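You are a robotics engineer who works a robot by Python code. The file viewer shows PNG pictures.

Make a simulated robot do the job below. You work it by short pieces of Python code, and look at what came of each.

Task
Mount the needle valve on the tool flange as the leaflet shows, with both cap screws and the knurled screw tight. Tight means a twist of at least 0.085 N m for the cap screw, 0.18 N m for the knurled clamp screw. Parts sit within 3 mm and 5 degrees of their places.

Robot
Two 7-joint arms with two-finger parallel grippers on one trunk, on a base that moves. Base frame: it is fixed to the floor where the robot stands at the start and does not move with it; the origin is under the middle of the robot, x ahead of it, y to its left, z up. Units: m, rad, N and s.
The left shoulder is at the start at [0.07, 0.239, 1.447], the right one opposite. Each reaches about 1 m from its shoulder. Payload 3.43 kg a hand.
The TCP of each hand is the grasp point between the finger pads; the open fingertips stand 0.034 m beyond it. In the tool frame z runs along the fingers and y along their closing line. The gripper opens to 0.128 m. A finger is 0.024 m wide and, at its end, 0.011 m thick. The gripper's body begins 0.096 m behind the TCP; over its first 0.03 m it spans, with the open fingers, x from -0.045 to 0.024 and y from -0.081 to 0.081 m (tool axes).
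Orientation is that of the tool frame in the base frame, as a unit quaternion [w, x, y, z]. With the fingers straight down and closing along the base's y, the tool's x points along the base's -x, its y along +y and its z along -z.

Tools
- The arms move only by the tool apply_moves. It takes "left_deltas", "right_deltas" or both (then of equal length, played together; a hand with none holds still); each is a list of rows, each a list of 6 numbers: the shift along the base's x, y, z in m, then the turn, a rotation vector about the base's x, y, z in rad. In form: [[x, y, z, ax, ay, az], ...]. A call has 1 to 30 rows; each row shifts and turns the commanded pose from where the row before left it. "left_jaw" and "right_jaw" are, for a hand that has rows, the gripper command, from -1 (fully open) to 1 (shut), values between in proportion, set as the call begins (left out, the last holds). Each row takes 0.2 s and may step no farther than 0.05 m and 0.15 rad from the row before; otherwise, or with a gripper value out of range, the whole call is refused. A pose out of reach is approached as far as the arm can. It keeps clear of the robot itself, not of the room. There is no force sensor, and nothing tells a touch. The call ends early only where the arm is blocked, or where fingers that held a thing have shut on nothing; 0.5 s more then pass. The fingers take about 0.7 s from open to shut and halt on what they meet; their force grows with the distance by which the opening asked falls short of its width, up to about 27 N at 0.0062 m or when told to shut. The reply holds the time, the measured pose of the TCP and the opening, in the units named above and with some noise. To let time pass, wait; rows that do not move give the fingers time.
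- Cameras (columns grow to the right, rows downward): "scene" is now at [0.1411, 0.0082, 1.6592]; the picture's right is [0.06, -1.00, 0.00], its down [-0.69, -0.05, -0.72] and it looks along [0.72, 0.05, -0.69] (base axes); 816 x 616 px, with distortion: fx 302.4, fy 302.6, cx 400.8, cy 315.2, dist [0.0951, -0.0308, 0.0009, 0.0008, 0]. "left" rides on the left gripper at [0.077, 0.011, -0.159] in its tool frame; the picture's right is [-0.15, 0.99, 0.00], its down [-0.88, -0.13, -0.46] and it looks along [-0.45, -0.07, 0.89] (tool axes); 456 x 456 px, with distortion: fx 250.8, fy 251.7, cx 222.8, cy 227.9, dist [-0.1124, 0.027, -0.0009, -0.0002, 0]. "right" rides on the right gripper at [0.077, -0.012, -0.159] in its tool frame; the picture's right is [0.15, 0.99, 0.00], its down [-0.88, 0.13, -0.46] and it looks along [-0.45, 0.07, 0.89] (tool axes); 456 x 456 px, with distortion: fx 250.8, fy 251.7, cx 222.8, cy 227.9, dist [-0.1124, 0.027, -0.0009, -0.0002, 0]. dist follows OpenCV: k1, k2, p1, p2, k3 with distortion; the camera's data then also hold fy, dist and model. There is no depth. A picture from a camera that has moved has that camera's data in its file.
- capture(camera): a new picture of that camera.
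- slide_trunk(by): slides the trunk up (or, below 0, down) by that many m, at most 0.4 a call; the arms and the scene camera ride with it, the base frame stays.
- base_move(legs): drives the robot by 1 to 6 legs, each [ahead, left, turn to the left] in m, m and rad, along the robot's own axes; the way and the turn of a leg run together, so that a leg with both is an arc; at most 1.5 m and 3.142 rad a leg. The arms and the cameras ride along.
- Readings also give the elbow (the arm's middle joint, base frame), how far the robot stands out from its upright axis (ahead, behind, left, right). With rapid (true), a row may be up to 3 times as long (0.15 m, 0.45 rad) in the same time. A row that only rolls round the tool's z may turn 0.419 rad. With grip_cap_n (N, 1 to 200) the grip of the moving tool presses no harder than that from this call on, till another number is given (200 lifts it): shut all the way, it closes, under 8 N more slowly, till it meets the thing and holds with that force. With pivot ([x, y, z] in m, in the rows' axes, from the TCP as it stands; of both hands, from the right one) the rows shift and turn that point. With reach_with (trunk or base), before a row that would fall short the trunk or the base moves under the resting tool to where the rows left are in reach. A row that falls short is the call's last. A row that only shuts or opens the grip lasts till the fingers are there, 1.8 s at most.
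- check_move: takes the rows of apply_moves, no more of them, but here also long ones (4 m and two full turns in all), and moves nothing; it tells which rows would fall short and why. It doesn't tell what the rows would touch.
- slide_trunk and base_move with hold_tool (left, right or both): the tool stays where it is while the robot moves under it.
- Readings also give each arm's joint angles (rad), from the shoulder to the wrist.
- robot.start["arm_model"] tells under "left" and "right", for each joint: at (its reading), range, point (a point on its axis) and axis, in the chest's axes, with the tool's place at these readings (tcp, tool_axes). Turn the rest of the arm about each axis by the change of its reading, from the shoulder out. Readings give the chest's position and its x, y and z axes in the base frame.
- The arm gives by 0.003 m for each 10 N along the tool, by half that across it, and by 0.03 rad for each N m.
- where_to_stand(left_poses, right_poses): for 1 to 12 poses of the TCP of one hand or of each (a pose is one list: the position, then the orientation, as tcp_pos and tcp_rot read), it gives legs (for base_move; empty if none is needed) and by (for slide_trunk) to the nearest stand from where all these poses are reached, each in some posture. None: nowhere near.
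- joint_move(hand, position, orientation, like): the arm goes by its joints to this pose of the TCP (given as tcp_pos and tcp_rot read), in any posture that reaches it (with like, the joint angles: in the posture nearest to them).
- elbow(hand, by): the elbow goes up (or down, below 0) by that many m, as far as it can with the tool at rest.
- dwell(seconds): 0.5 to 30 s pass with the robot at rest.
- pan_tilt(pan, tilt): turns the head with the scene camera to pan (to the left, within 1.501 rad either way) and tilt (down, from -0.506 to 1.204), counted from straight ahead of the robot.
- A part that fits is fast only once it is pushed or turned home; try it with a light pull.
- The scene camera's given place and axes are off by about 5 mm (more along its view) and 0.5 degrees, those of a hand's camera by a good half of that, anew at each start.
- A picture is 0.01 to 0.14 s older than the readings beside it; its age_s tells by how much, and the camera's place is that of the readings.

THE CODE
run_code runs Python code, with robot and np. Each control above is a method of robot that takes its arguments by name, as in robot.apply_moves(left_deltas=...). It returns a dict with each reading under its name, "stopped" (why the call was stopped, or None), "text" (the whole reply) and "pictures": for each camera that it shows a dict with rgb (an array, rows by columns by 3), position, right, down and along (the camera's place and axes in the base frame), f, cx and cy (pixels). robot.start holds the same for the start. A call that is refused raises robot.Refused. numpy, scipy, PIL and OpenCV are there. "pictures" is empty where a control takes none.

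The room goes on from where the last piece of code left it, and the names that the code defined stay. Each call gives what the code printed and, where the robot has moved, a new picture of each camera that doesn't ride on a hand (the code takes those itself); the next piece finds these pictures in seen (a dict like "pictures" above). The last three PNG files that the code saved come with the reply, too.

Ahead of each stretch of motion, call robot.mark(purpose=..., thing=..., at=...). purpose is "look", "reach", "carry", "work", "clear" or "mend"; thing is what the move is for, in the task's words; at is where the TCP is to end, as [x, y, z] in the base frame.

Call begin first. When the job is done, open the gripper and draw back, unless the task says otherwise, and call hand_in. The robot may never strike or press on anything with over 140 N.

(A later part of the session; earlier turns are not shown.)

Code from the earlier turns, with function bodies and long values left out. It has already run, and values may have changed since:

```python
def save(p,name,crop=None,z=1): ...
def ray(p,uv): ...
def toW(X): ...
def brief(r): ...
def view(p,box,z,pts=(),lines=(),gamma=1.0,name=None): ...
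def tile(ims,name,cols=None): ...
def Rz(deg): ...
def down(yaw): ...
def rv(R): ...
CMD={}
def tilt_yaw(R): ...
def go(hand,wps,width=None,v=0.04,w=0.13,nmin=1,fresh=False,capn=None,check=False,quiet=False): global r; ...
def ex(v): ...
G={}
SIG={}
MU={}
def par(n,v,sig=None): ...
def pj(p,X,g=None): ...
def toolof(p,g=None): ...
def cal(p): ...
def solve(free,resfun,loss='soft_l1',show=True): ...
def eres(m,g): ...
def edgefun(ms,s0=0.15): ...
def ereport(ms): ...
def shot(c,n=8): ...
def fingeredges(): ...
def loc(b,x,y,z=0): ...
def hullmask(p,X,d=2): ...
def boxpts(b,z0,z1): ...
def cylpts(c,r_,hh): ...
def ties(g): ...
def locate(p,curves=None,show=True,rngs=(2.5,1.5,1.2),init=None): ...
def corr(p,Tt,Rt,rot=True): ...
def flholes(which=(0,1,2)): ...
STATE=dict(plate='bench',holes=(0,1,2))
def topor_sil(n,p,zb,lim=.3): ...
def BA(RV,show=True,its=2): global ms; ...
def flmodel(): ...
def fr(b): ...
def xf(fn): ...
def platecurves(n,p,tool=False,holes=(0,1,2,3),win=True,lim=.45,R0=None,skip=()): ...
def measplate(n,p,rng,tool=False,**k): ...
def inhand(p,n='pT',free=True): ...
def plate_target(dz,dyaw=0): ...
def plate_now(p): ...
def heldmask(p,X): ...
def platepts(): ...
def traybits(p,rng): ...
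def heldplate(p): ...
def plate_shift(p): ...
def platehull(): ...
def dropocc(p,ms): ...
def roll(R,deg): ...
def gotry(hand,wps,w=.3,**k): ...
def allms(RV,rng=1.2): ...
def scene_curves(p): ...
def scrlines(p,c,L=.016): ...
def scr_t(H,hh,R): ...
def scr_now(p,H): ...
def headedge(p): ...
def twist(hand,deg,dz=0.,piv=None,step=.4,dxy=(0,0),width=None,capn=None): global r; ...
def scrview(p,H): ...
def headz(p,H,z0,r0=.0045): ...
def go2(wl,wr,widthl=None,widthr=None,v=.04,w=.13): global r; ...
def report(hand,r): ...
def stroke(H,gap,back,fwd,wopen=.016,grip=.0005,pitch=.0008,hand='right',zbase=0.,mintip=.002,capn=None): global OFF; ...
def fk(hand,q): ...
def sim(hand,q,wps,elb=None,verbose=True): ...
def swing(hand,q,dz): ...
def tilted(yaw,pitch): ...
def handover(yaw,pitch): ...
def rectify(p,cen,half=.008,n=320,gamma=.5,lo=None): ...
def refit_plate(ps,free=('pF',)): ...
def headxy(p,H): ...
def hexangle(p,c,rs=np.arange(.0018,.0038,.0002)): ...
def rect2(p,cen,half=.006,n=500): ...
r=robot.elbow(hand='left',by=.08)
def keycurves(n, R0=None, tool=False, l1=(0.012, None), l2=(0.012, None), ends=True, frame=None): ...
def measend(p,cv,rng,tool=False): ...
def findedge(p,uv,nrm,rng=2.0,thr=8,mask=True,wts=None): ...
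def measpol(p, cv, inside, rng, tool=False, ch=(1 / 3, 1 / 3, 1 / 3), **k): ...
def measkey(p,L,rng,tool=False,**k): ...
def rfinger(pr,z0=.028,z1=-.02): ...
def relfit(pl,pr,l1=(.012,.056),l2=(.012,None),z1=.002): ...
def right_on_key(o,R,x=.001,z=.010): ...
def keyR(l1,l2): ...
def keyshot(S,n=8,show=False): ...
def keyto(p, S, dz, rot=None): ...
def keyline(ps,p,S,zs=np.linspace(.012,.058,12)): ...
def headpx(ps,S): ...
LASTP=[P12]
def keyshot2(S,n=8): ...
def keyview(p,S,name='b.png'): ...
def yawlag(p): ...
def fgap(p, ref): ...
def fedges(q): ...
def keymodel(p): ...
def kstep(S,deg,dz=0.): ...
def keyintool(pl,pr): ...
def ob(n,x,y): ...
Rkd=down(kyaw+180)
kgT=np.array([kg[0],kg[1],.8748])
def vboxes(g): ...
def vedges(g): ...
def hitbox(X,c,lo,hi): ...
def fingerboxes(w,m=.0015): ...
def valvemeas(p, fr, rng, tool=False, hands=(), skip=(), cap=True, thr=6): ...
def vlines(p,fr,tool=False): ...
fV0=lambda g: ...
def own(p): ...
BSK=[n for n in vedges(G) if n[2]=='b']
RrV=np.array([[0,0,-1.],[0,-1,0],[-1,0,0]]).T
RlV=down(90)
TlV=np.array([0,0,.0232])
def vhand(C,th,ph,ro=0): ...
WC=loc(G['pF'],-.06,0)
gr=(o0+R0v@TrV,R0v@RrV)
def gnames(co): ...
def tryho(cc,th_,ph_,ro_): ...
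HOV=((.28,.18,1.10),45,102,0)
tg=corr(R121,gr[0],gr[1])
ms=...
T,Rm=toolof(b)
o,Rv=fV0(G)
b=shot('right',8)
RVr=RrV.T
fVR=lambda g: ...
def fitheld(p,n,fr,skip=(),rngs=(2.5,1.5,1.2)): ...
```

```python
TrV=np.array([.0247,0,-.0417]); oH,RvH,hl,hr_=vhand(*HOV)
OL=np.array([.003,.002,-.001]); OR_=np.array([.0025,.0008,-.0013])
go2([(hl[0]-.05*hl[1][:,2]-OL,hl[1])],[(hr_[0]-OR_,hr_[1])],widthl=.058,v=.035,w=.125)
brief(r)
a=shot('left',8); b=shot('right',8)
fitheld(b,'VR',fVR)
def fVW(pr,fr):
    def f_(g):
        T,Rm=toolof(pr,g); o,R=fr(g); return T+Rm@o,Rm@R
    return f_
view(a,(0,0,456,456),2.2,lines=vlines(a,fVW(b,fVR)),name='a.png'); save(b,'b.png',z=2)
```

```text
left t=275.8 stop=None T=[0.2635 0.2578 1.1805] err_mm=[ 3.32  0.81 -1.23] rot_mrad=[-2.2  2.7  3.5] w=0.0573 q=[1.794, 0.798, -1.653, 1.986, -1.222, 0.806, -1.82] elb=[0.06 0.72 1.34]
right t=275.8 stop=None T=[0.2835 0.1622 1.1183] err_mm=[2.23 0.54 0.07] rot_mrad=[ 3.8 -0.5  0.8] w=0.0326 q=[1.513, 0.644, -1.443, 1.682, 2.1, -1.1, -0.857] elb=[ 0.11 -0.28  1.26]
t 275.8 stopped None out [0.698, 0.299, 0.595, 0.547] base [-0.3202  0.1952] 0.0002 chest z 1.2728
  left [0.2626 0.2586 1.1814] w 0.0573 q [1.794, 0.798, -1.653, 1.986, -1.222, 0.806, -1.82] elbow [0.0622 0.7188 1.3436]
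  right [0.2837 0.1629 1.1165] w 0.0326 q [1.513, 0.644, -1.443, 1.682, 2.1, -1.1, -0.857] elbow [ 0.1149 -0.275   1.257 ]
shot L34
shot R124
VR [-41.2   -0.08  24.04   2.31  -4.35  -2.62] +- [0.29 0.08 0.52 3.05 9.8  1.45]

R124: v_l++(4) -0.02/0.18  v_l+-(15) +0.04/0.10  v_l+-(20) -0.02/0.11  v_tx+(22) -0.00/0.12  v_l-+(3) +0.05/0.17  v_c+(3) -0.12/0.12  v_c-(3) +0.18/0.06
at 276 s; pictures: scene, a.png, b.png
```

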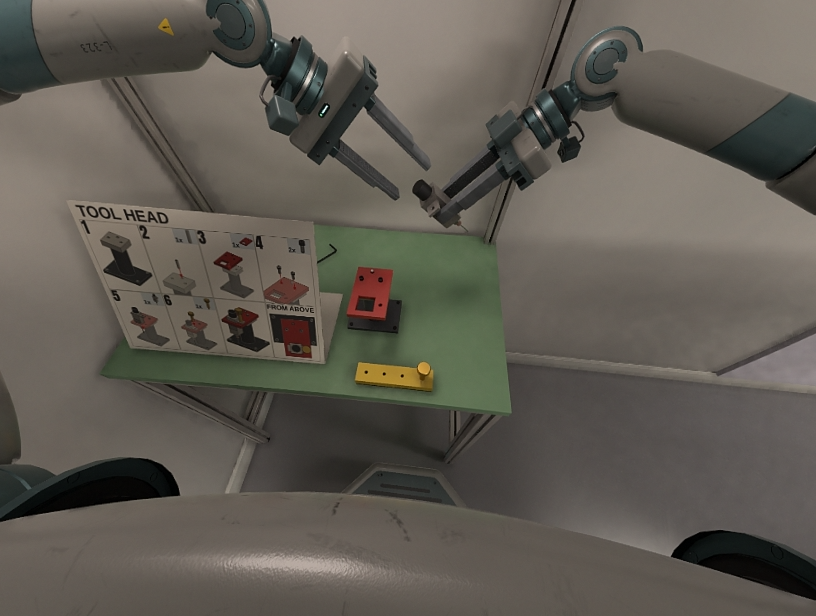

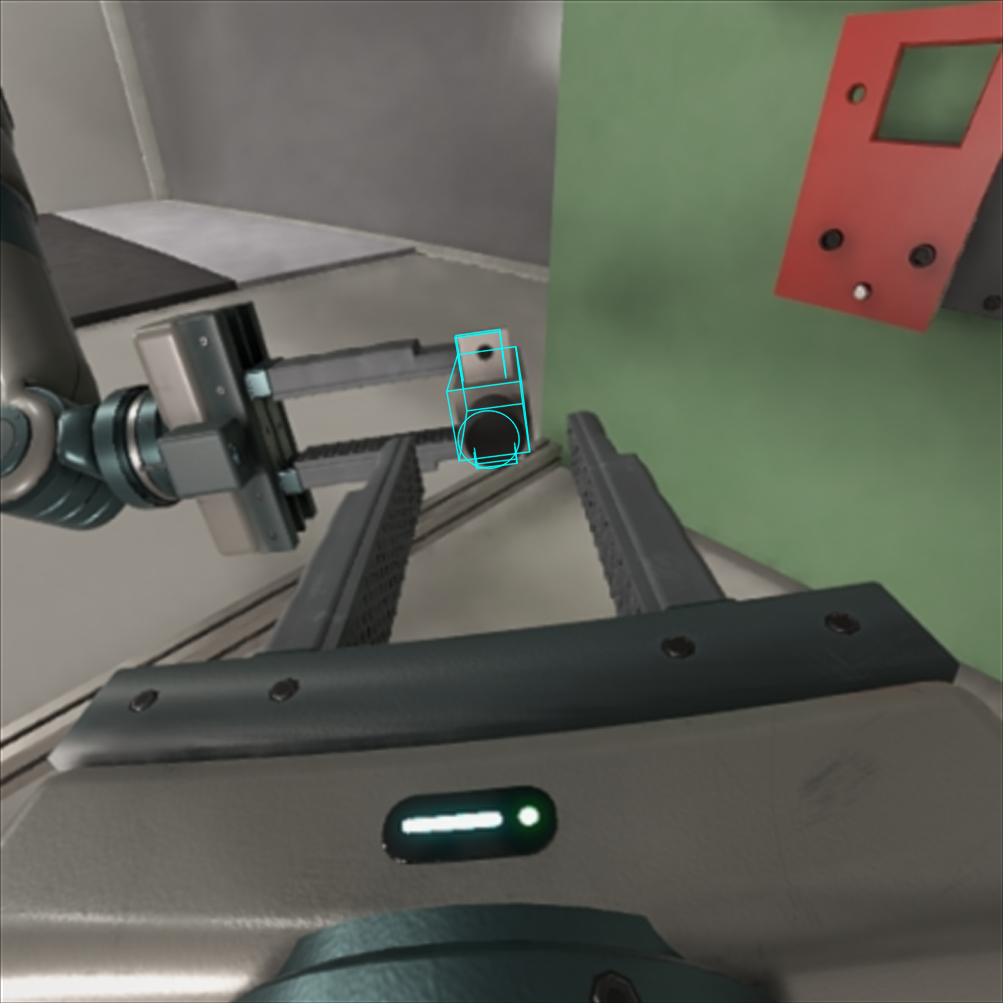

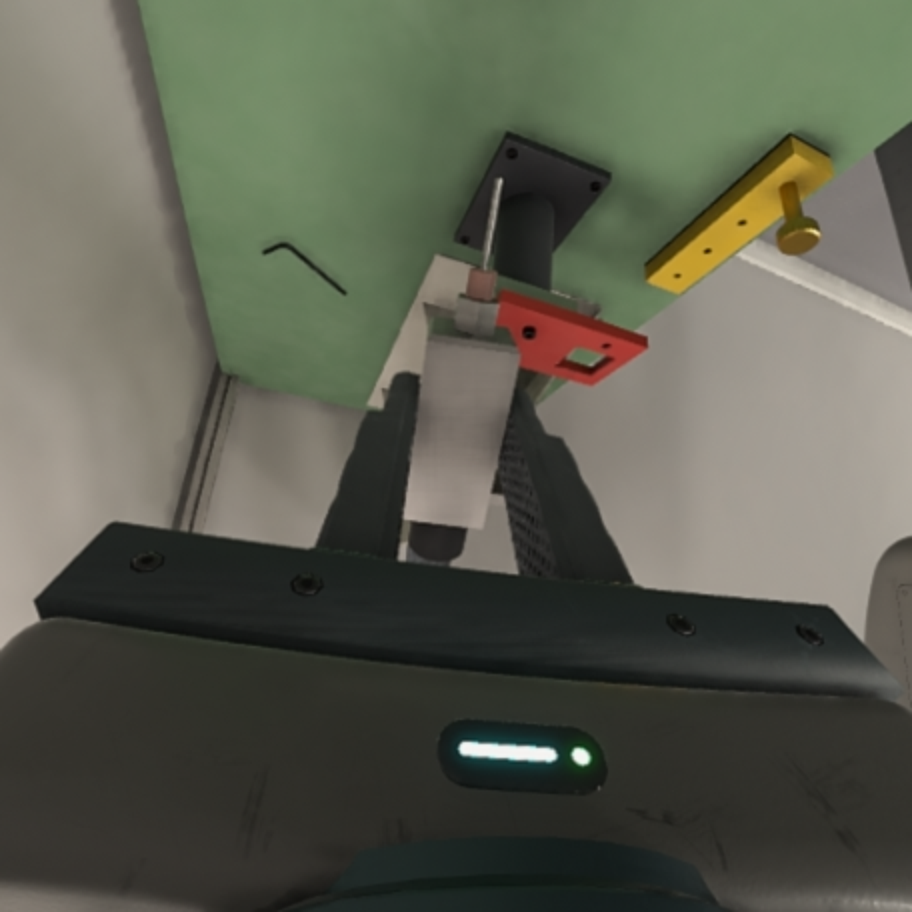

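```python
def relvalve(pl,pr,rngs=(2.5,1.5,1.2)):
    fr=fVW(pr,fVR)
    for p in(pl,pr): SIG['v_'+p['name']][:]=[.0008]*3+[.003]*3
    for rng in rngs:
        ms=valvemeas(pl,fr,rng,hands=[own(pl),own(pr)],skip=BSK+['v_SBy','v_STy'],thr=4)
        for k in range(2):
            solve(['v_'+pl['name'],'v_'+pr['name']],edgefun(ms),show=False)
            for m in ms: m['w']=1/np.sqrt(1+np.mean(eres(m,G)**2)/.3**2)
    ereport(ms); T,Rm=toolof(pl); o,Rv=fr(G); print('left tool in valve',np.round((T-o)@Rv*1e3,2),'rot (valve axes)',np.round(np.degrees(Rv.T@rv(Rm@(Rv@RlV).T)),2)); return o,Rv
o,Rv=relvalve(L34,R124)
im1=view(L34,(180,135,270,225),8,lines=vlines(L34,fVW(R124,fVR)))
tg=corr(L34,o+Rv@TlV,Rv@RlV); print(np.round((tg[0]-CMD['left'][0])@Rv*1e3,2))
assert np.linalg.norm((tg[0]-CMD['left'][0])@Rv-[0,0,-.05])<.005
robot.mark(purpose='reach',thing='needle valve',at=list(toW(o+Rv@TlV)))
go('left',[tg],v=.018)
a=shot('left',8); b=shot('right',8); ps=shot('scene',8)
o,Rv=relvalve(a,b)
Tl,Rl=toolof(a); ft=[Tl+np.array([[-.012,sg*a['w']/2,.034],[.012,sg*a['w']/2,.034],[.012,sg*(a['w']/2+.011),.034],[-.012,sg*(a['w']/2+.011),.034],[-.012,sg*a['w']/2,.034]])@Rl.T for sg in(1,-1)]
u,v=pj(ps,o)[0]
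tile([im1,view(a,(170,135,290,255),6,lines=vlines(a,fVW(b,fVR))),view(b,(180,200,270,290),8,lines=vlines(b,fVR,True)+[pj(b,x) for x in ft]),view(ps,(u-36,v-36,u+36,v+36),10)],'a.png',cols=2)
```

```text
L34: v_tx+(12) +0.20/0.21  v_LTx+(14) +1.04/0.06  v_l--(10) -0.06/0.09  v_tx-(23) +0.05/0.11  v_ty-(11) -0.00/0.12  v_c+(3) +0.21/0.13  v_c-(3) -0.20/0.48  v_ct(16) +0.02/0.12  
left tool in valve [ 0.15  0.03 71.78] rot (valve axes) [-0.14 -0.41 -0.24]
[ -0.15  -0.03 -48.58]
left t=277.0 stop=None T=[0.2703 0.224  1.1471] err_mm=[ 2.95  0.28 -0.05] rot_mrad=[-2.2  1.8  6.4] w=0.0573 q=[1.775, 0.717, -1.723, 1.976, -1.316, 0.721, -1.742] elb=[0.09 0.7  1.34]
shot L35
shot R125
shot P20

L35: v_l+-(5) -0.21/0.07  v_tx+(16) +0.20/0.20  v_LTx+(5) +1.19/0.05  v_l--(16) +0.00/0.08  v_tx-(25) +0.06/0.16  v_ty-(18) +0.03/0.14  v_c+(6) -0.46/0.18  v_c-(5) -0.12/0.59  v_ct(29) +0.03/0.22  
left tool in valve [-1.15 -0.75 24.48] rot (valve axes) [ 0.07 -0.05  0.45]
at 277 s; pictures: scene, a.png
```

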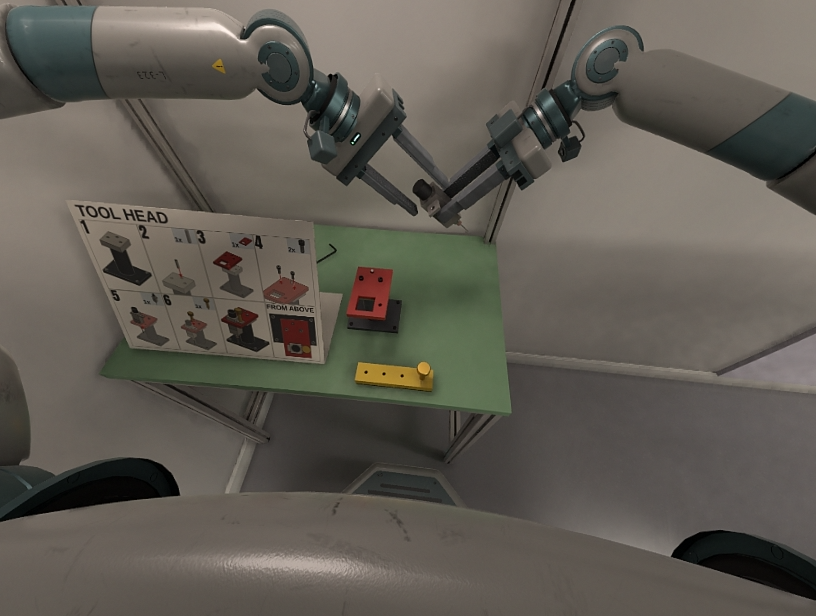

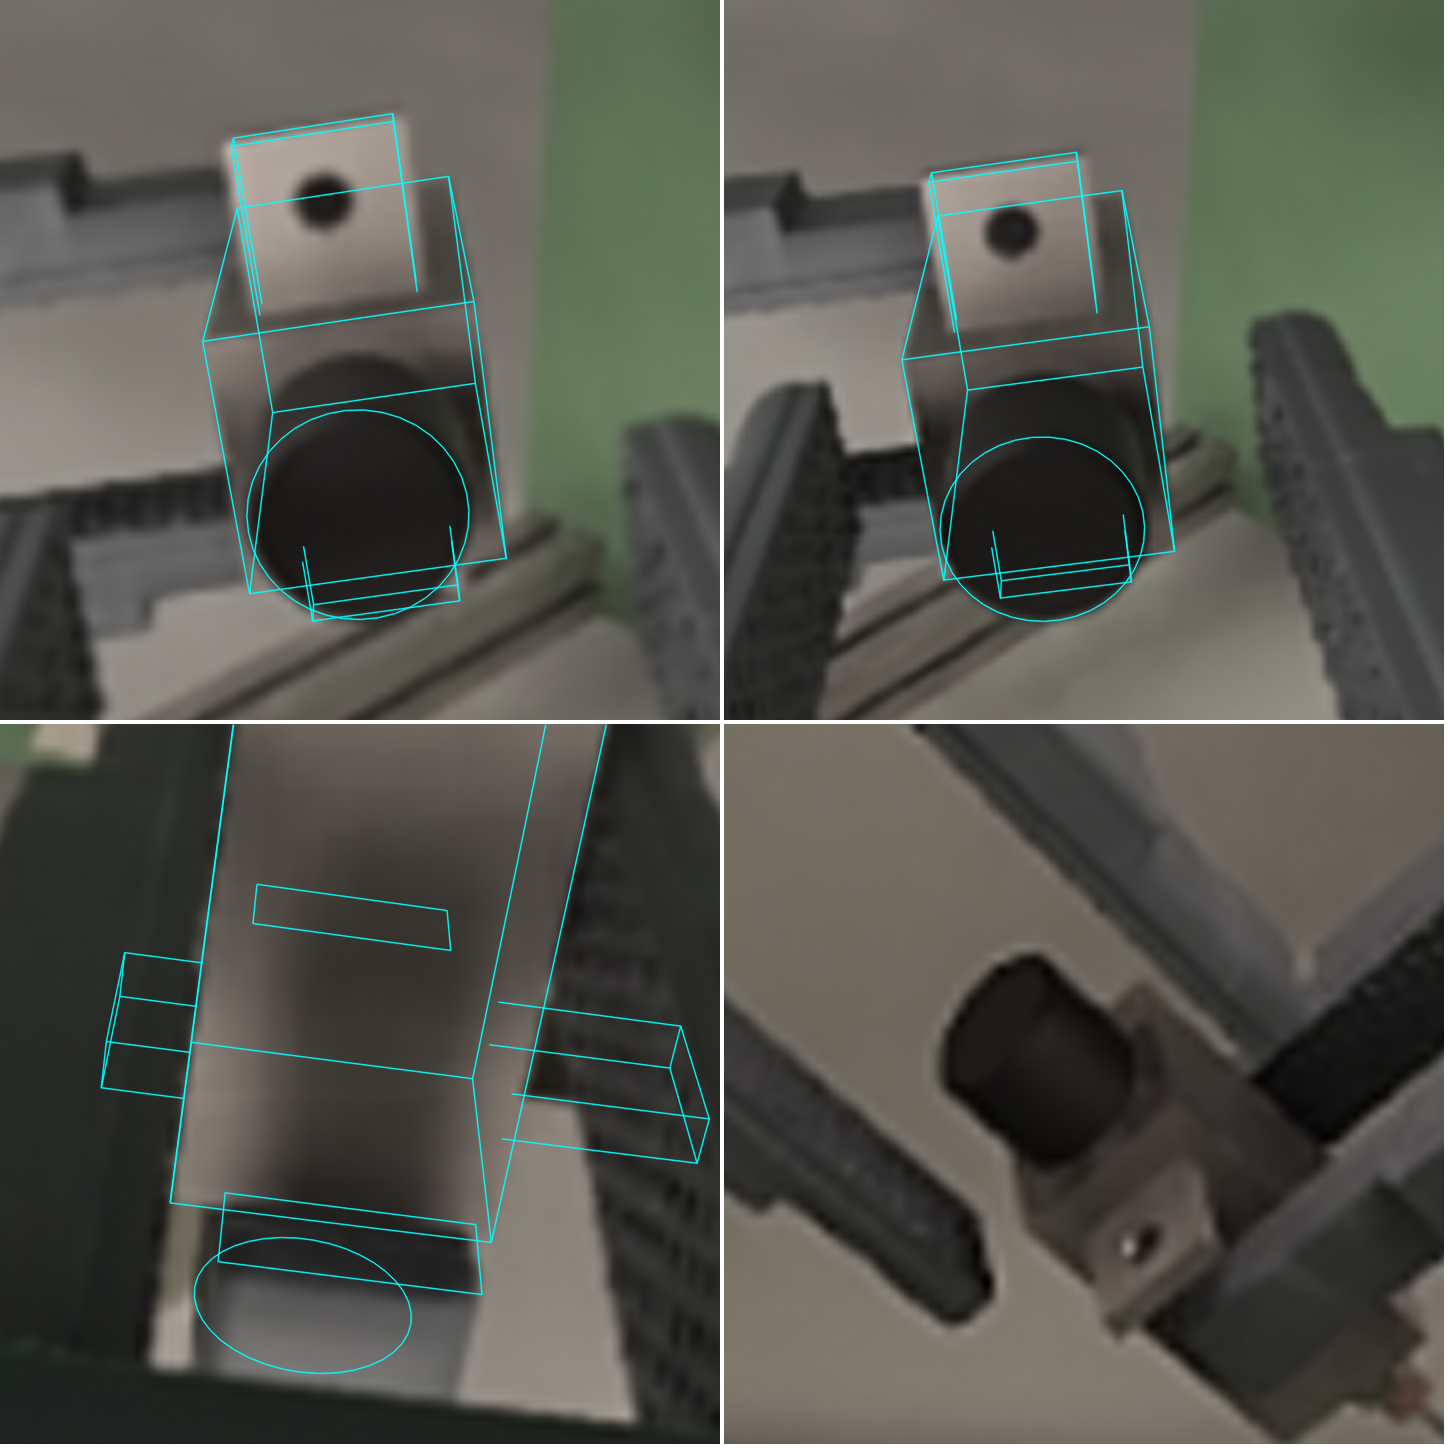

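```python
G['VD'][7]=MU['VD'][7]=.0111; G['VD'][5]=MU['VD'][5]=.0372
go('left',[(CMD['left'][0]+Rv@np.array([.0011,.0006,-.003]),ex(Rv@np.radians([0,0,-.4]))@CMD['left'][1])],v=.01)
go('left',[(None,None)],width=0)
a=shot('left',8); b=shot('right',8); ps=shot('scene',8)
o,Rv=relvalve(a,b)
Tl,Rl=toolof(a); ft=[Tl+np.array([[-.012,sg*a['w']/2,.034],[.012,sg*a['w']/2,.034],[.012,sg*(a['w']/2+.011),.034],[-.012,sg*(a['w']/2+.011),.034],[-.012,sg*a['w']/2,.034]])@Rl.T for sg in(1,-1)]
u,v=pj(ps,o)[0]
tile([view(a,(170,135,290,255),5,lines=vlines(a,fVW(b,fVR))),view(b,(180,220,255,295),8,lines=[pj(b,x) for x in ft],gamma=.7),view(ps,(u-30,v-30,u+30,v+30),10,gamma=.7)],'a.png',cols=3)
```

```text
left t=277.7 stop=None T=[0.2696 0.2223 1.1449] err_mm=[ 1.04  1.32 -0.87] rot_mrad=[-4.4  6.6 12.3] w=0.0573 q=[1.773, 0.71, -1.724, 1.972, -1.323, 0.717, -1.735] elb=[0.09 0.69 1.34]
left t=278.6 stop=None T=[0.2713 0.2227 1.1431] err_mm=[ 2.74  1.69 -2.63] rot_mrad=[-3.5  3.5  5.8] w=0.0326 q=[1.77, 0.71, -1.721, 1.97, -1.321, 0.719, -1.745] elb=[0.09 0.69 1.34]
shot L36
shot R126
shot P21

L36: v_LTx+(5) +0.26/0.62  v_tx-(14) -0.03/0.22  v_ty-(21) -0.14/0.13  v_LBy(3) +0.14/0.04  v_c+(5) -0.02/0.80  v_ct(10) -0.09/0.47  
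left tool in valve [-3.08 -0.42 20.23] rot (valve axes) [0.07 0.03 0.27]
at 279 s; pictures: scene, a.png
```

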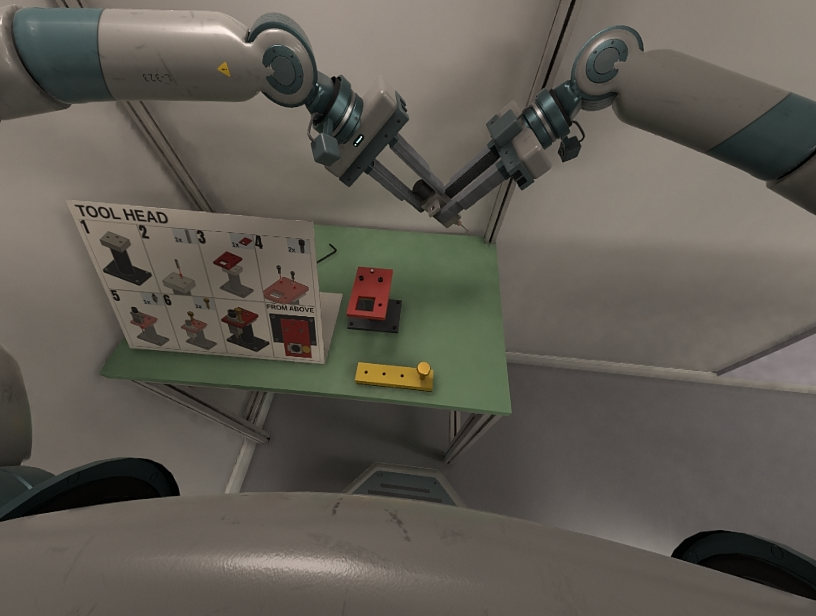

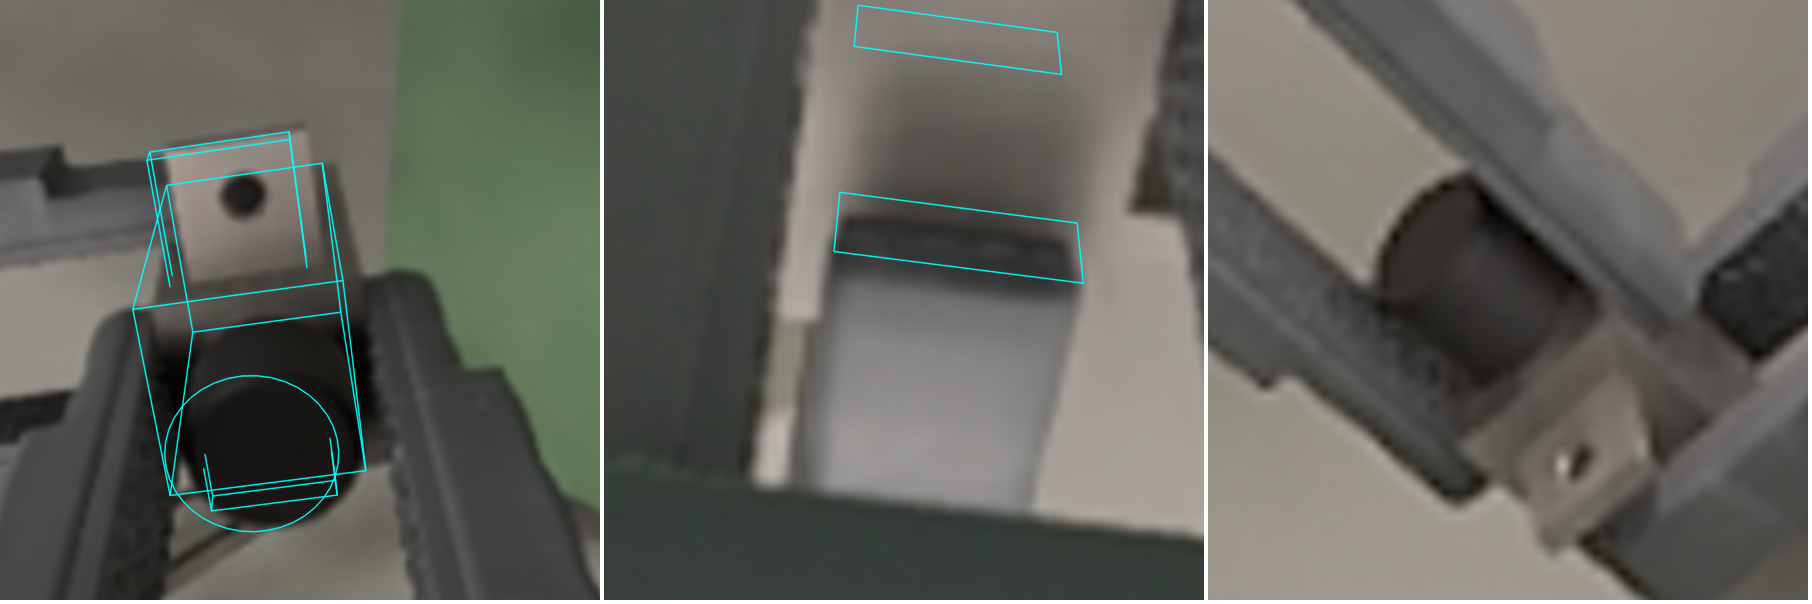

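```python
b=R126; o,Rv=fVW(b,fVR)(G); c_,d_=ray(cal(b),(223.4,247.75)); cl=(c_-o)@Rv; dl=d_@Rv; X=cl+dl*(.0163-cl[0])/dl[0]; print('fingertip on face',np.round(X*1e3,2))
assert X[2]<-.009
RVl=RlV.T; par('VL',[0,0,.034+X[2],0,0,0],[.001,.0003,.0007,.005,.02,.005])
fVL=lambda g:(g['VL'][:3],ex(g['VL'][3:])@RVl)
fitheld(L36,'VL',fVL,skip=['v_LBy','v_LTy'])
robot.mark(purpose='clear',thing='needle valve',at=list(toW(hr_[0]-.06*hr_[1][:,2])))
go('right',[(None,None)],width=.05)
a=shot('left',8); b=shot('right',8)
fitheld(a,'VL',fVL,skip=['v_LBy','v_LTy']); MU['VR']=G['VR'].copy(); SIG['VR'][:]=[.002,.002,.002,.02,.02,.02]; fitheld(b,'VR',fVR)
tile([view(a,(170,135,290,255),6,lines=vlines(a,fVL,True)),view(b,(130,70,330,290),3.3,lines=vlines(b,fVR,True),gamma=.7)],'a.png')
```

```text
fingertip on face [ 16.3    0.05 -13.51]
VL [-0.13  0.01 19.86  2.24 -7.82 -1.52] +- [0.16 0.06 0.47 1.85 8.43 2.76]

L36: v_l+-(8) +0.02/0.11  v_LTx+(17) -0.17/0.11  v_l--(16) +0.00/0.09  v_ty-(18) +0.04/0.11  v_LTx-(19) +0.16/0.09  v_c+(7) -0.59/0.07  v_c-(6) +0.80/0.25  v_ct(28) -0.04/0.17  
right t=279.4 stop=None T=[0.2858 0.1625 1.1191] err_mm=[4.55 0.83 0.86] rot_mrad=[4.1 2.6 0.2] w=0.0496 q=[1.515, 0.644, -1.442, 1.681, 2.103, -1.103, -0.857] elb=[ 0.11 -0.27  1.26]
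shot L37
shot R127
VL [-0.18  0.01 20.05  2.27 -4.46 -1.48] +- [0.16 0.07 0.47 1.89 8.6  2.85]

L37: v_l+-(8) +0.03/0.07  v_LTx+(16) -0.20/0.11  v_l--(16) +0.00/0.08  v_ty-(18) +0.05/0.12  v_LTx-(19) +0.17/0.08  v_c+(7) -0.65/0.09  v_c-(6) +0.84/0.27  v_ct(29) -0.03/0.19  
VR [-41.46   0.16  26.13  54.56  14.65  -8.82] +- [ 0.35  0.09  0.79  5.31 14.24  1.93]

R127: v_l++(57) +0.07/0.23  v_l+-(51) +0.02/0.15  v_LBx+(8) +0.60/0.14  v_SBx+(4) +1.29/0.23  v_l-+(4) -0.36/0.35  v_c+(4) +0.03/0.12
at 279 s; pictures: scene, a.png
```

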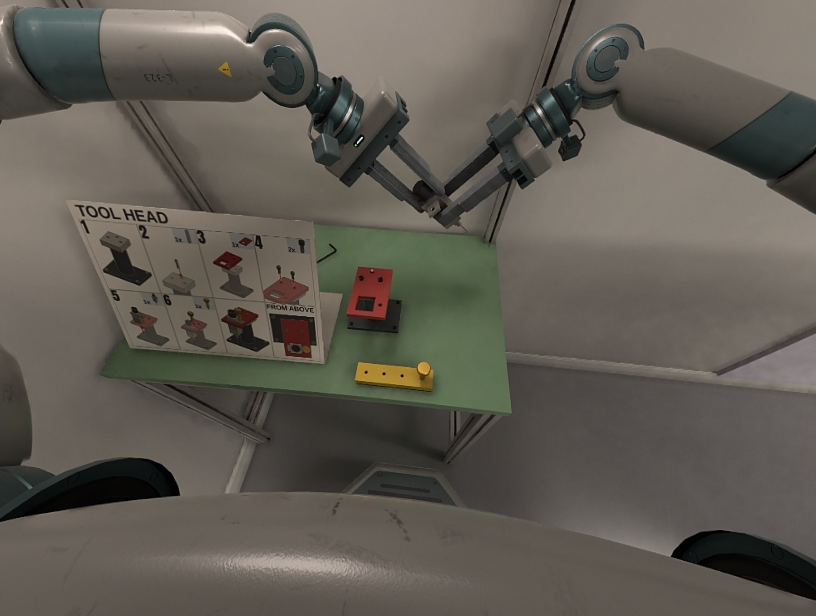

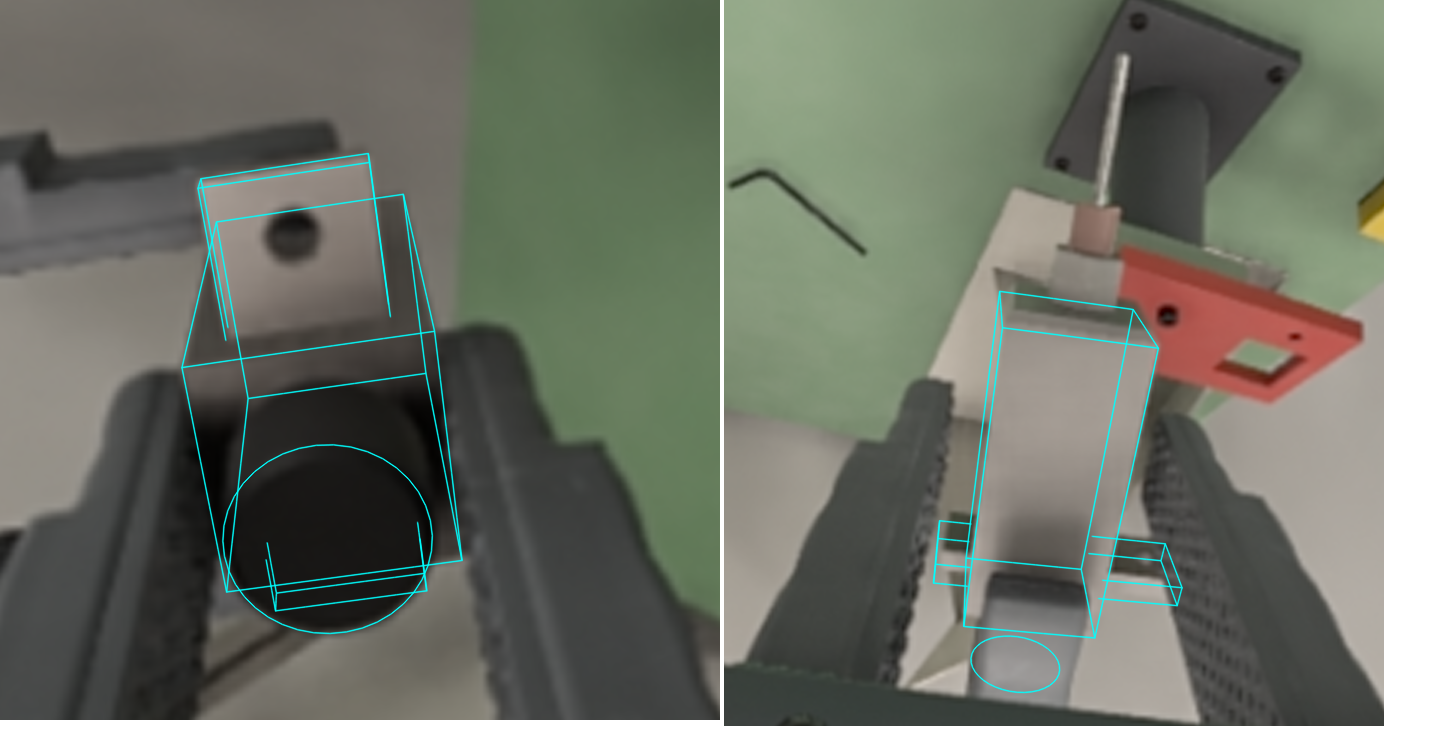

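```python
go('right',[(CMD['right'][0]-.055*CMD['right'][1][:,2],None)],v=.03)
RW=Rz(np.degrees(G['pF'][3])); LUGZ=G['VD'][3]+G['VD'][4]
def vtarget(hgt):
    # tool pose for the valve standing hgt above its seat
    o,R=fVL(G); Rt=RW@R.T; return WC+[0,0,LUGZ+hgt]-Rt@o,Rt
Tt,Rt=vtarget(.130); print(Tt,tilt_yaw(Rt))
robot.mark(purpose='carry',thing='needle valve',at=list(toW(vtarget(0)[0])))
OL=np.array([.002,.001,-.001])
go2([(Tt-OL+[0,0,.012],Rt),(Tt-OL,Rt)],[([.075,.075,1.03],down(90))],v=.03,w=.115)
brief(r)
a=shot('left',8); b=shot('right',8)
def vpts(fr):
    o,R=fr(G); X=np.array([x for e in vedges(G).values() for x in e]+[[0,0,-.128]]); return o+X@R.T
heldmask(a,vpts(fVL)); locate(a)
view(a,(100,60,356,290),5,lines=vlines(a,fVL,True),name='a.png'); save(b,'b.png',z=2)
```

```text
right t=280.6 stop=None T=[0.2907 0.1237 1.1561] err_mm=[ 1.39  0.12 -1.05] rot_mrad=[5.1 2.8 1.3] w=0.0496 q=[1.571, 0.698, -1.417, 1.651, 2.176, -1.19, -0.897] elb=[ 0.1  -0.29  1.27]
[0.1419 0.3073 1.1393] (array([-0.1315, -0.2546]), np.float64(89.63563216493412))
left t=284.6 stop=None T=[0.1414 0.3089 1.139 ] err_mm=[ 1.45  2.59 -1.3 ] rot_mrad=[ 1.6 -1.4  2.5] w=0.0326 q=[2.173, 0.524, -2.0, 2.185, -1.187, 1.208, -0.098] elb=[0.07 0.63 1.48]
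right t=284.6 stop=None T=[0.0774 0.0751 1.0299] err_mm=[ 2.37  0.11 -0.1 ] rot_mrad=[ 3.7  4.8 -0.1] w=0.0496 q=[1.759, 0.585, -1.815, 2.419, 1.569, -1.358, 0.248] elb=[ 0.12 -0.25  1.34]
t 284.6 stopped None out [0.526, 0.299, 0.506, 0.524] base [-0.3202  0.1952] 0.0002 chest z 1.2752
  left [0.1406 0.3085 1.1399] w 0.0326 q [2.173, 0.524, -2.0, 2.185, -1.187, 1.208, -0.098] elbow [0.0733 0.6252 1.484 ]
  right [0.0774 0.0741 1.0305] w 0.0496 q [1.759, 0.585, -1.815, 2.419, 1.569, -1.358, 0.248] elbow [ 0.1231 -0.2504  1.3398]
shot L38
shot R128

L38: tray_f(51) +0.09/0.13  tray_l(12) -0.04/0.09  tray_r(14) -0.04/0.26  bp_bs(9) +0.29/0.08  bf(107) -0.04/0.16  pF_of(32) +0.01/0.06  pF_ol(13) -0.05/0.14  pF_ob(34) -0.07/0.09  pF_wr(14) -0.08/0.29  
v [-1.54 -0.27 -0.03  0.34  2.26 -3.37]
L38 tcp [ 141.82  307.99 1138.98] tip [ 141.77  307.89 1104.98] +- [0.17 0.23 0.25] tilt [-0.09 -0.17] yaw 89.99 vs cmd [ 1.91  1.67 -1.36]
at 285 s; pictures: scene, a.png, b.png
```

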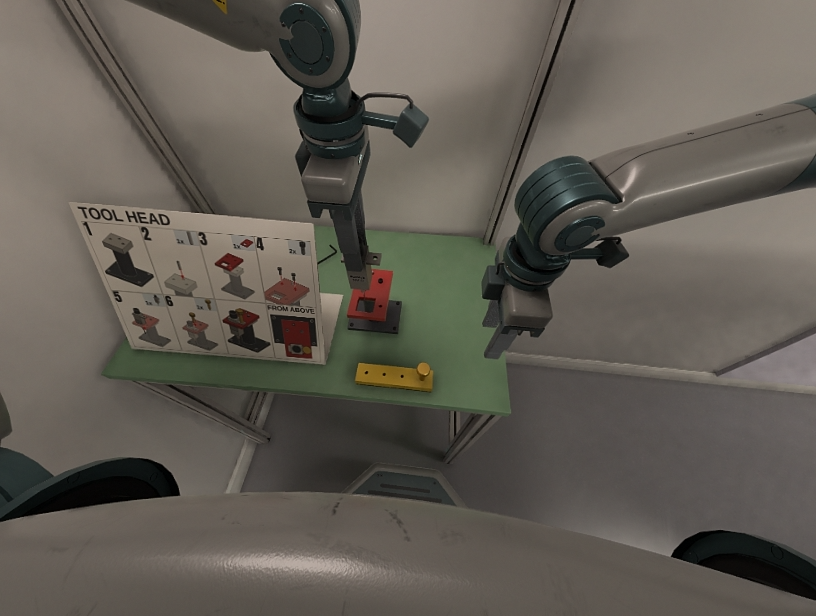

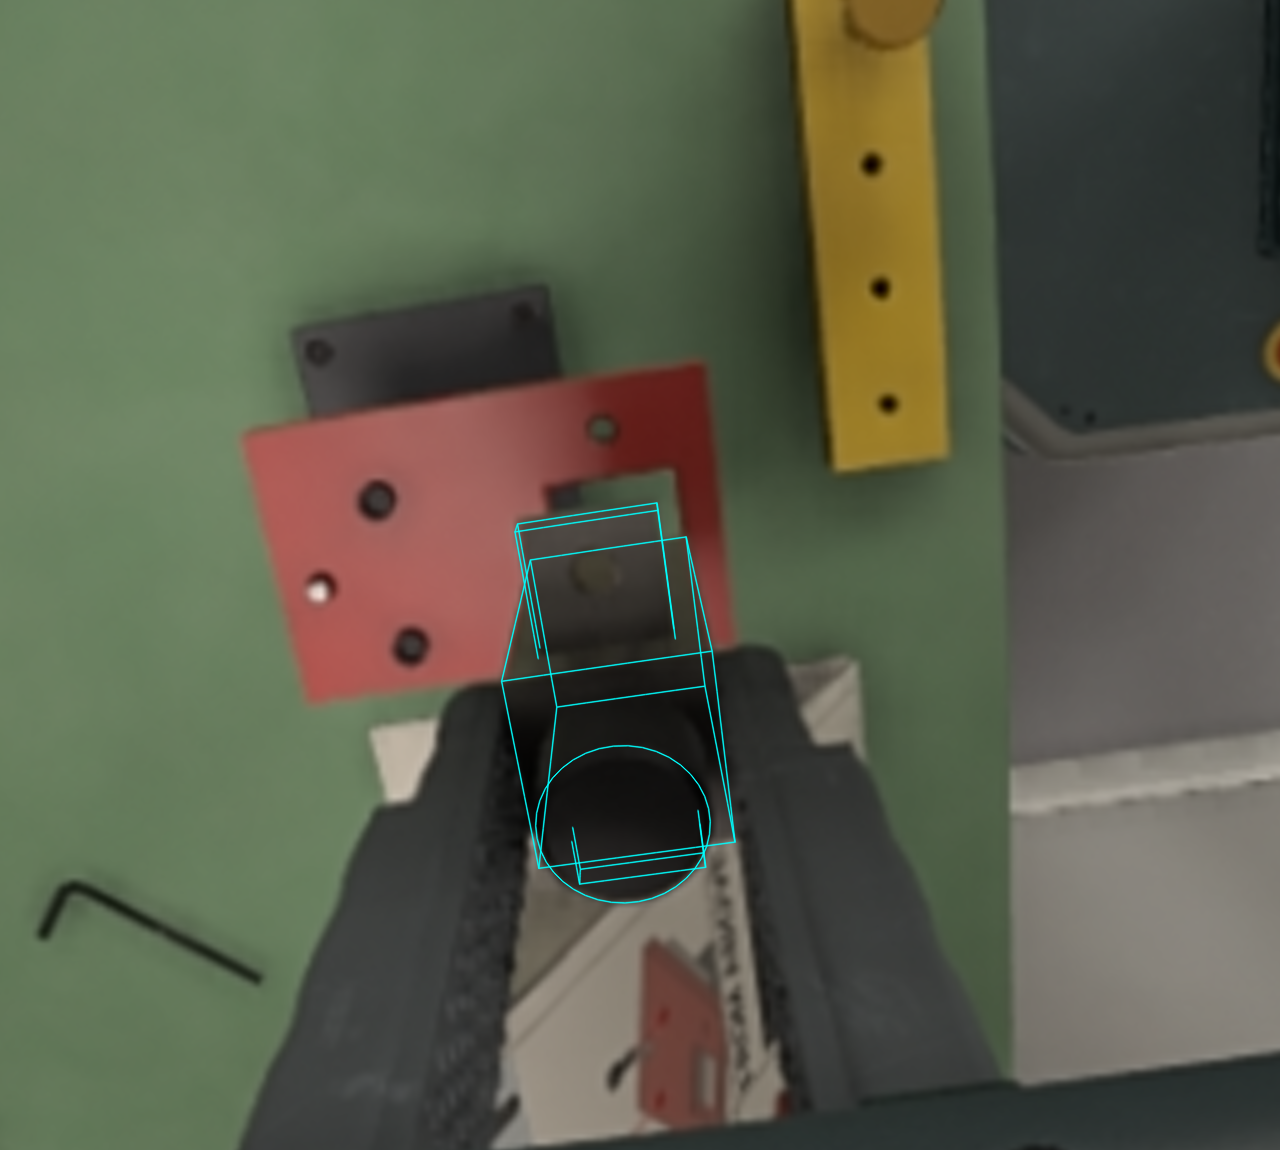

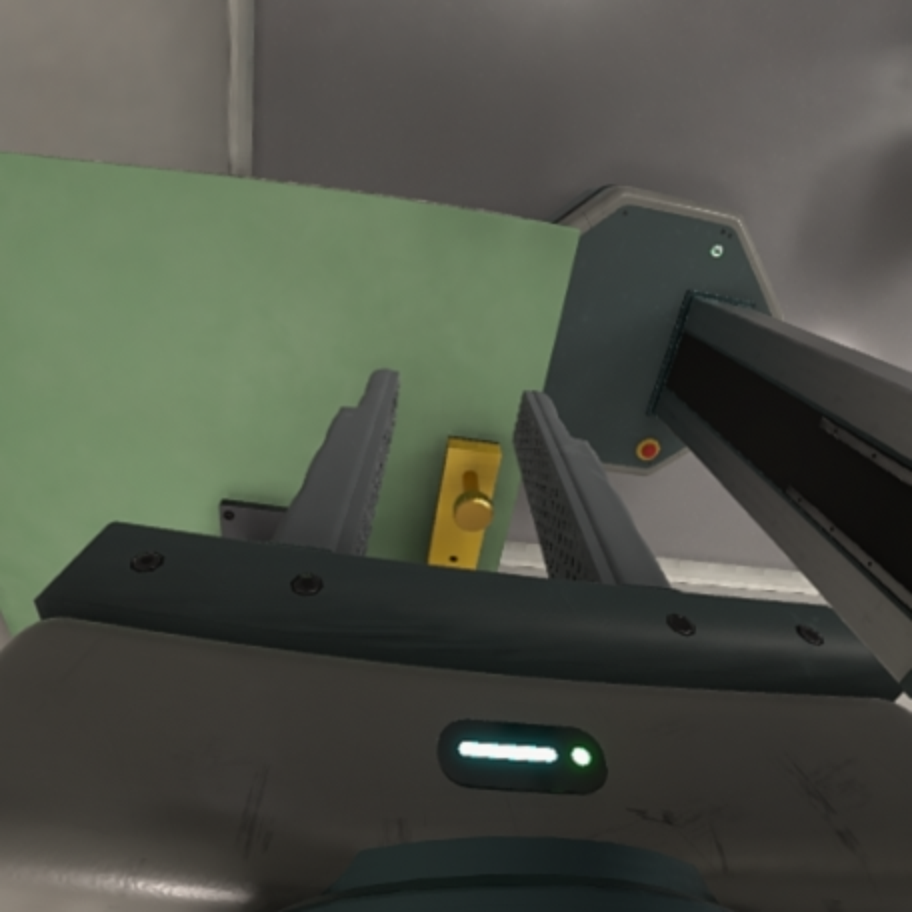

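```python
VSK=['v_LBy','v_LTy','v_c+','v_c-']
fitheld(L38,'VL',fVL,skip=VSK)
def valvenow(p):
    T,Rm=toolof(p); o,R=fVL(G); o=T+Rm@o; R=Rm@R
    print('>>> top',np.round((o-WC-[0,0,LUGZ])*1e3,2),'bottom',np.round((o-.077*R[:,2]-WC)*1e3,2),'rot',np.round(np.degrees(rv(R@RW.T)),2)); return o,R
def vshot():
    a=shot('left',8); heldmask(a,vpts(fVL)); locate(a,show=False); valvenow(a); return a
valvenow(L38)
STATE['win']=False
go('left',[corr(L38,*vtarget(.068))],v=.016)
a=vshot(); ereport(a['ms']); fitheld(a,'VL',fVL,skip=VSK); valvenow(a)
ps=shot('scene',12); locate(ps,init=LASTP[0]); LASTP[0]=ps; u,v=pj(ps,WC)[0]
win=np.array([loc(G['pF'],-.06+i*.017,j*.017) for i,j in((-1,-1),(-1,1),(1,1),(1,-1),(-1,-1))])
o,R=fVW(a,fVL)(G); ax=np.array([o-.077*R[:,2],o-.128*R[:,2]])
tile([view(a,(180,130,260,210),9,gamma=.6),view(a,(180,130,260,210),9,lines=vlines(a,fVL,True)+[pj(a,win)],gamma=.6),view(ps,(u-28,v-40,u+28,v+16),12.8,gamma=.7),view(ps,(u-28,v-40,u+28,v+16),12.8,gamma=.7,lines=vlines(ps,fVW(a,fVL))+[pj(ps,win),pj(ps,ax)])],'a.png',cols=2)
```

```text
VL [-0.44 -0.04 20.86  0.89  6.24  0.16] +- [0.16 0.08 0.48 1.98 8.12 2.95]

L38: v_l+-(10) +0.03/0.07  v_LTx+(15) -0.27/0.12  v_l--(17) -0.02/0.11  v_ty-(30) -0.01/0.15  v_LTx-(17) +0.20/0.12  v_ct(30) -0.07/0.21  
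>>> top [ -0.02   0.96 128.83] bottom [-0.07  0.25 65.71] rot [-0.53  0.04  0.26]
left t=286.5 stop=None T=[0.1421 0.3063 1.0788] err_mm=[ 2.16  1.17 -0.68] rot_mrad=[-2.   3.2  9.6] w=0.0326 q=[2.08, 0.487, -2.072, 2.206, -1.328, 1.129, -0.026] elb=[0.1  0.61 1.45]
shot L39
L39 tcp [ 143.87  306.04 1078.69] tip [ 143.73  306.16 1044.69] +- [0.11 0.21 0.19] tilt [-0.24  0.21] yaw 90.02 vs cmd [ 3.96  0.87 -0.8 ]
>>> top [ 1.98 -0.86 68.55] bottom [ 1.73 -1.06  5.42] rot [-0.15  0.19  0.29]

L39: tray_f(59) +0.06/0.09  tray_l(14) +0.03/0.09  tray_r(15) +0.01/0.22  bp_bs(12) +0.33/0.12  bf(101) -0.03/0.14  pF_of(26) +0.00/0.08  pF_ol(9) -0.02/0.11  pF_ob(40) -0.10/0.08  
VL [ -0.36   0.03  21.4  -15.49  36.33  -3.71] +- [ 0.16  0.08  0.49  2.37 10.63  3.02]

L39: v_l+-(8) +0.17/0.11  v_LTx+(14) -0.10/0.16  v_l--(18) -0.30/0.25  v_ty-(29) +0.15/0.14  v_LTx-(19) +0.33/0.18  v_ct(29) +0.11/0.16  
>>> top [ 1.9  -0.94 68.01] bottom [ 0.4  -3.46  4.94] rot [-1.87  1.13  0.52]
shot P22

P22: tray_f(45) -0.04/0.13  tray_l(9) +0.08/0.08  tray_b(35) +0.02/0.15  tray_r(9) -0.06/0.08  bp_fs(30) -0.11/0.12  bp_bs(6) -0.05/0.10  br(42) -0.13/0.22  pF_of(8) +0.11/0.10  pF_ol(14) -0.01/0.09  pF_ob(12) -0.10/0.16
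at 286 s; pictures: scene, a.png
```

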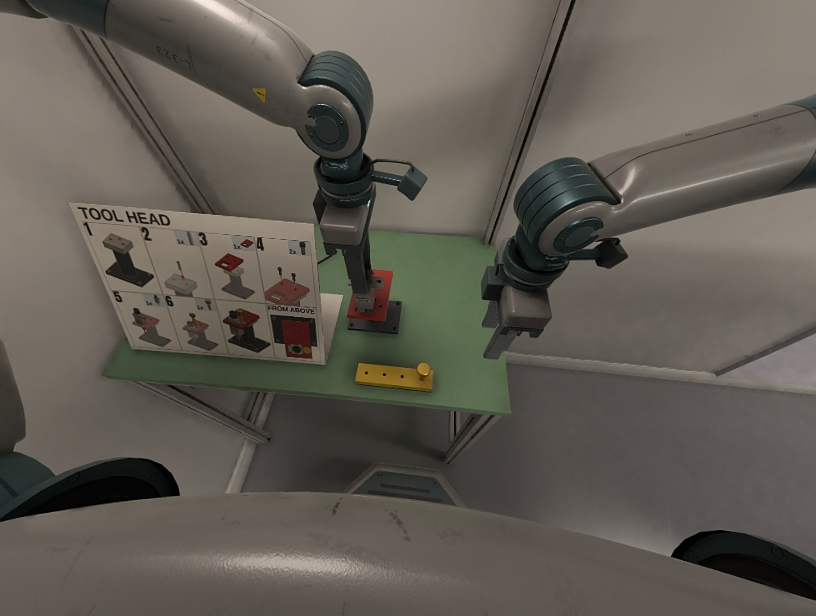

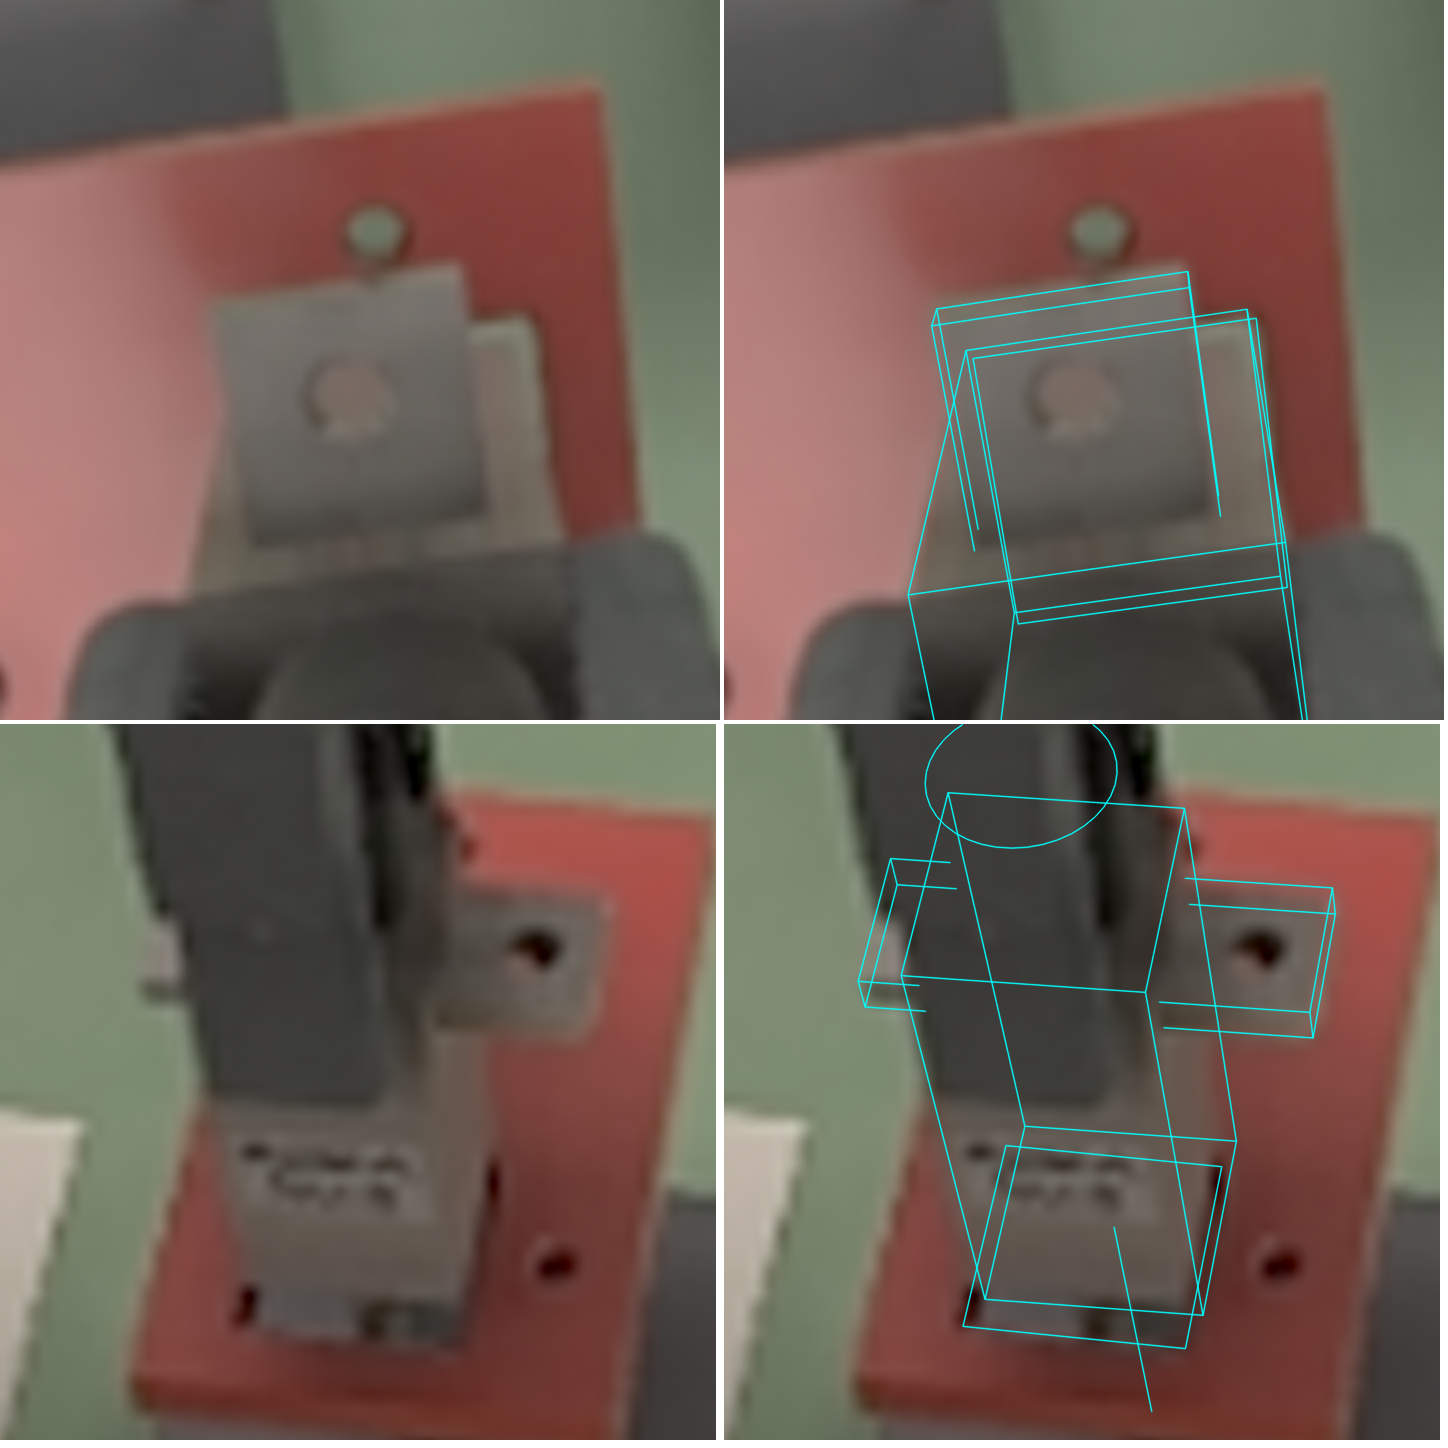

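```python
G['VL']=np.array([-.3,0,20.5,1.5,-5,-1])*1e-3
valvenow(L39)
go('left',[corr(L39,*vtarget(.0655))],v=.004)
a=vshot()
def vview(a):
    ps=shot('scene',12); locate(ps,init=LASTP[0],show=False); LASTP[0]=ps; u,v=pj(ps,WC)[0]
    o,R=fVW(a,fVL)(G); ax=np.array([o-.077*R[:,2],o-.128*R[:,2]])
    tile([view(a,(180,130,260,210),9,gamma=.6),view(a,(180,130,260,210),9,lines=vlines(a,fVL,True)+[pj(a,win)],gamma=.6),view(ps,(u-28,v-34,u+28,v+22),12.8,gamma=.7),view(ps,(u-28,v-34,u+28,v+22),12.8,gamma=.7,lines=vlines(ps,fVW(a,fVL))+[pj(ps,win),pj(ps,ax)])],'a.png',cols=2)
vview(a)
```

```text
>>> top [ 1.93 -1.   68.91] bottom [ 1.73 -0.34  5.78] rot [0.49 0.15 0.35]
left t=287.6 stop=None T=[0.1391 0.3071 1.0745] err_mm=[ 1.18  0.72 -1.58] rot_mrad=[-0.2 -3.3  6.7] w=0.0326 q=[2.075, 0.492, -2.073, 2.224, -1.351, 1.119, -0.016] elb=[0.1  0.61 1.45]
shot L40
L40 tcp [ 140.58  306.74 1074.6 ] tip [ 140.68  306.67 1040.61] +- [0.11 0.2  0.19] tilt [ 0.16 -0.11] yaw 89.51 vs cmd [ 2.66  0.39 -1.48]
>>> top [-1.21 -0.41 64.83] bottom [-0.87 -0.18  1.7 ] rot [ 0.18 -0.25 -0.16]
shot P23
at 288 s; pictures: scene, a.png
```

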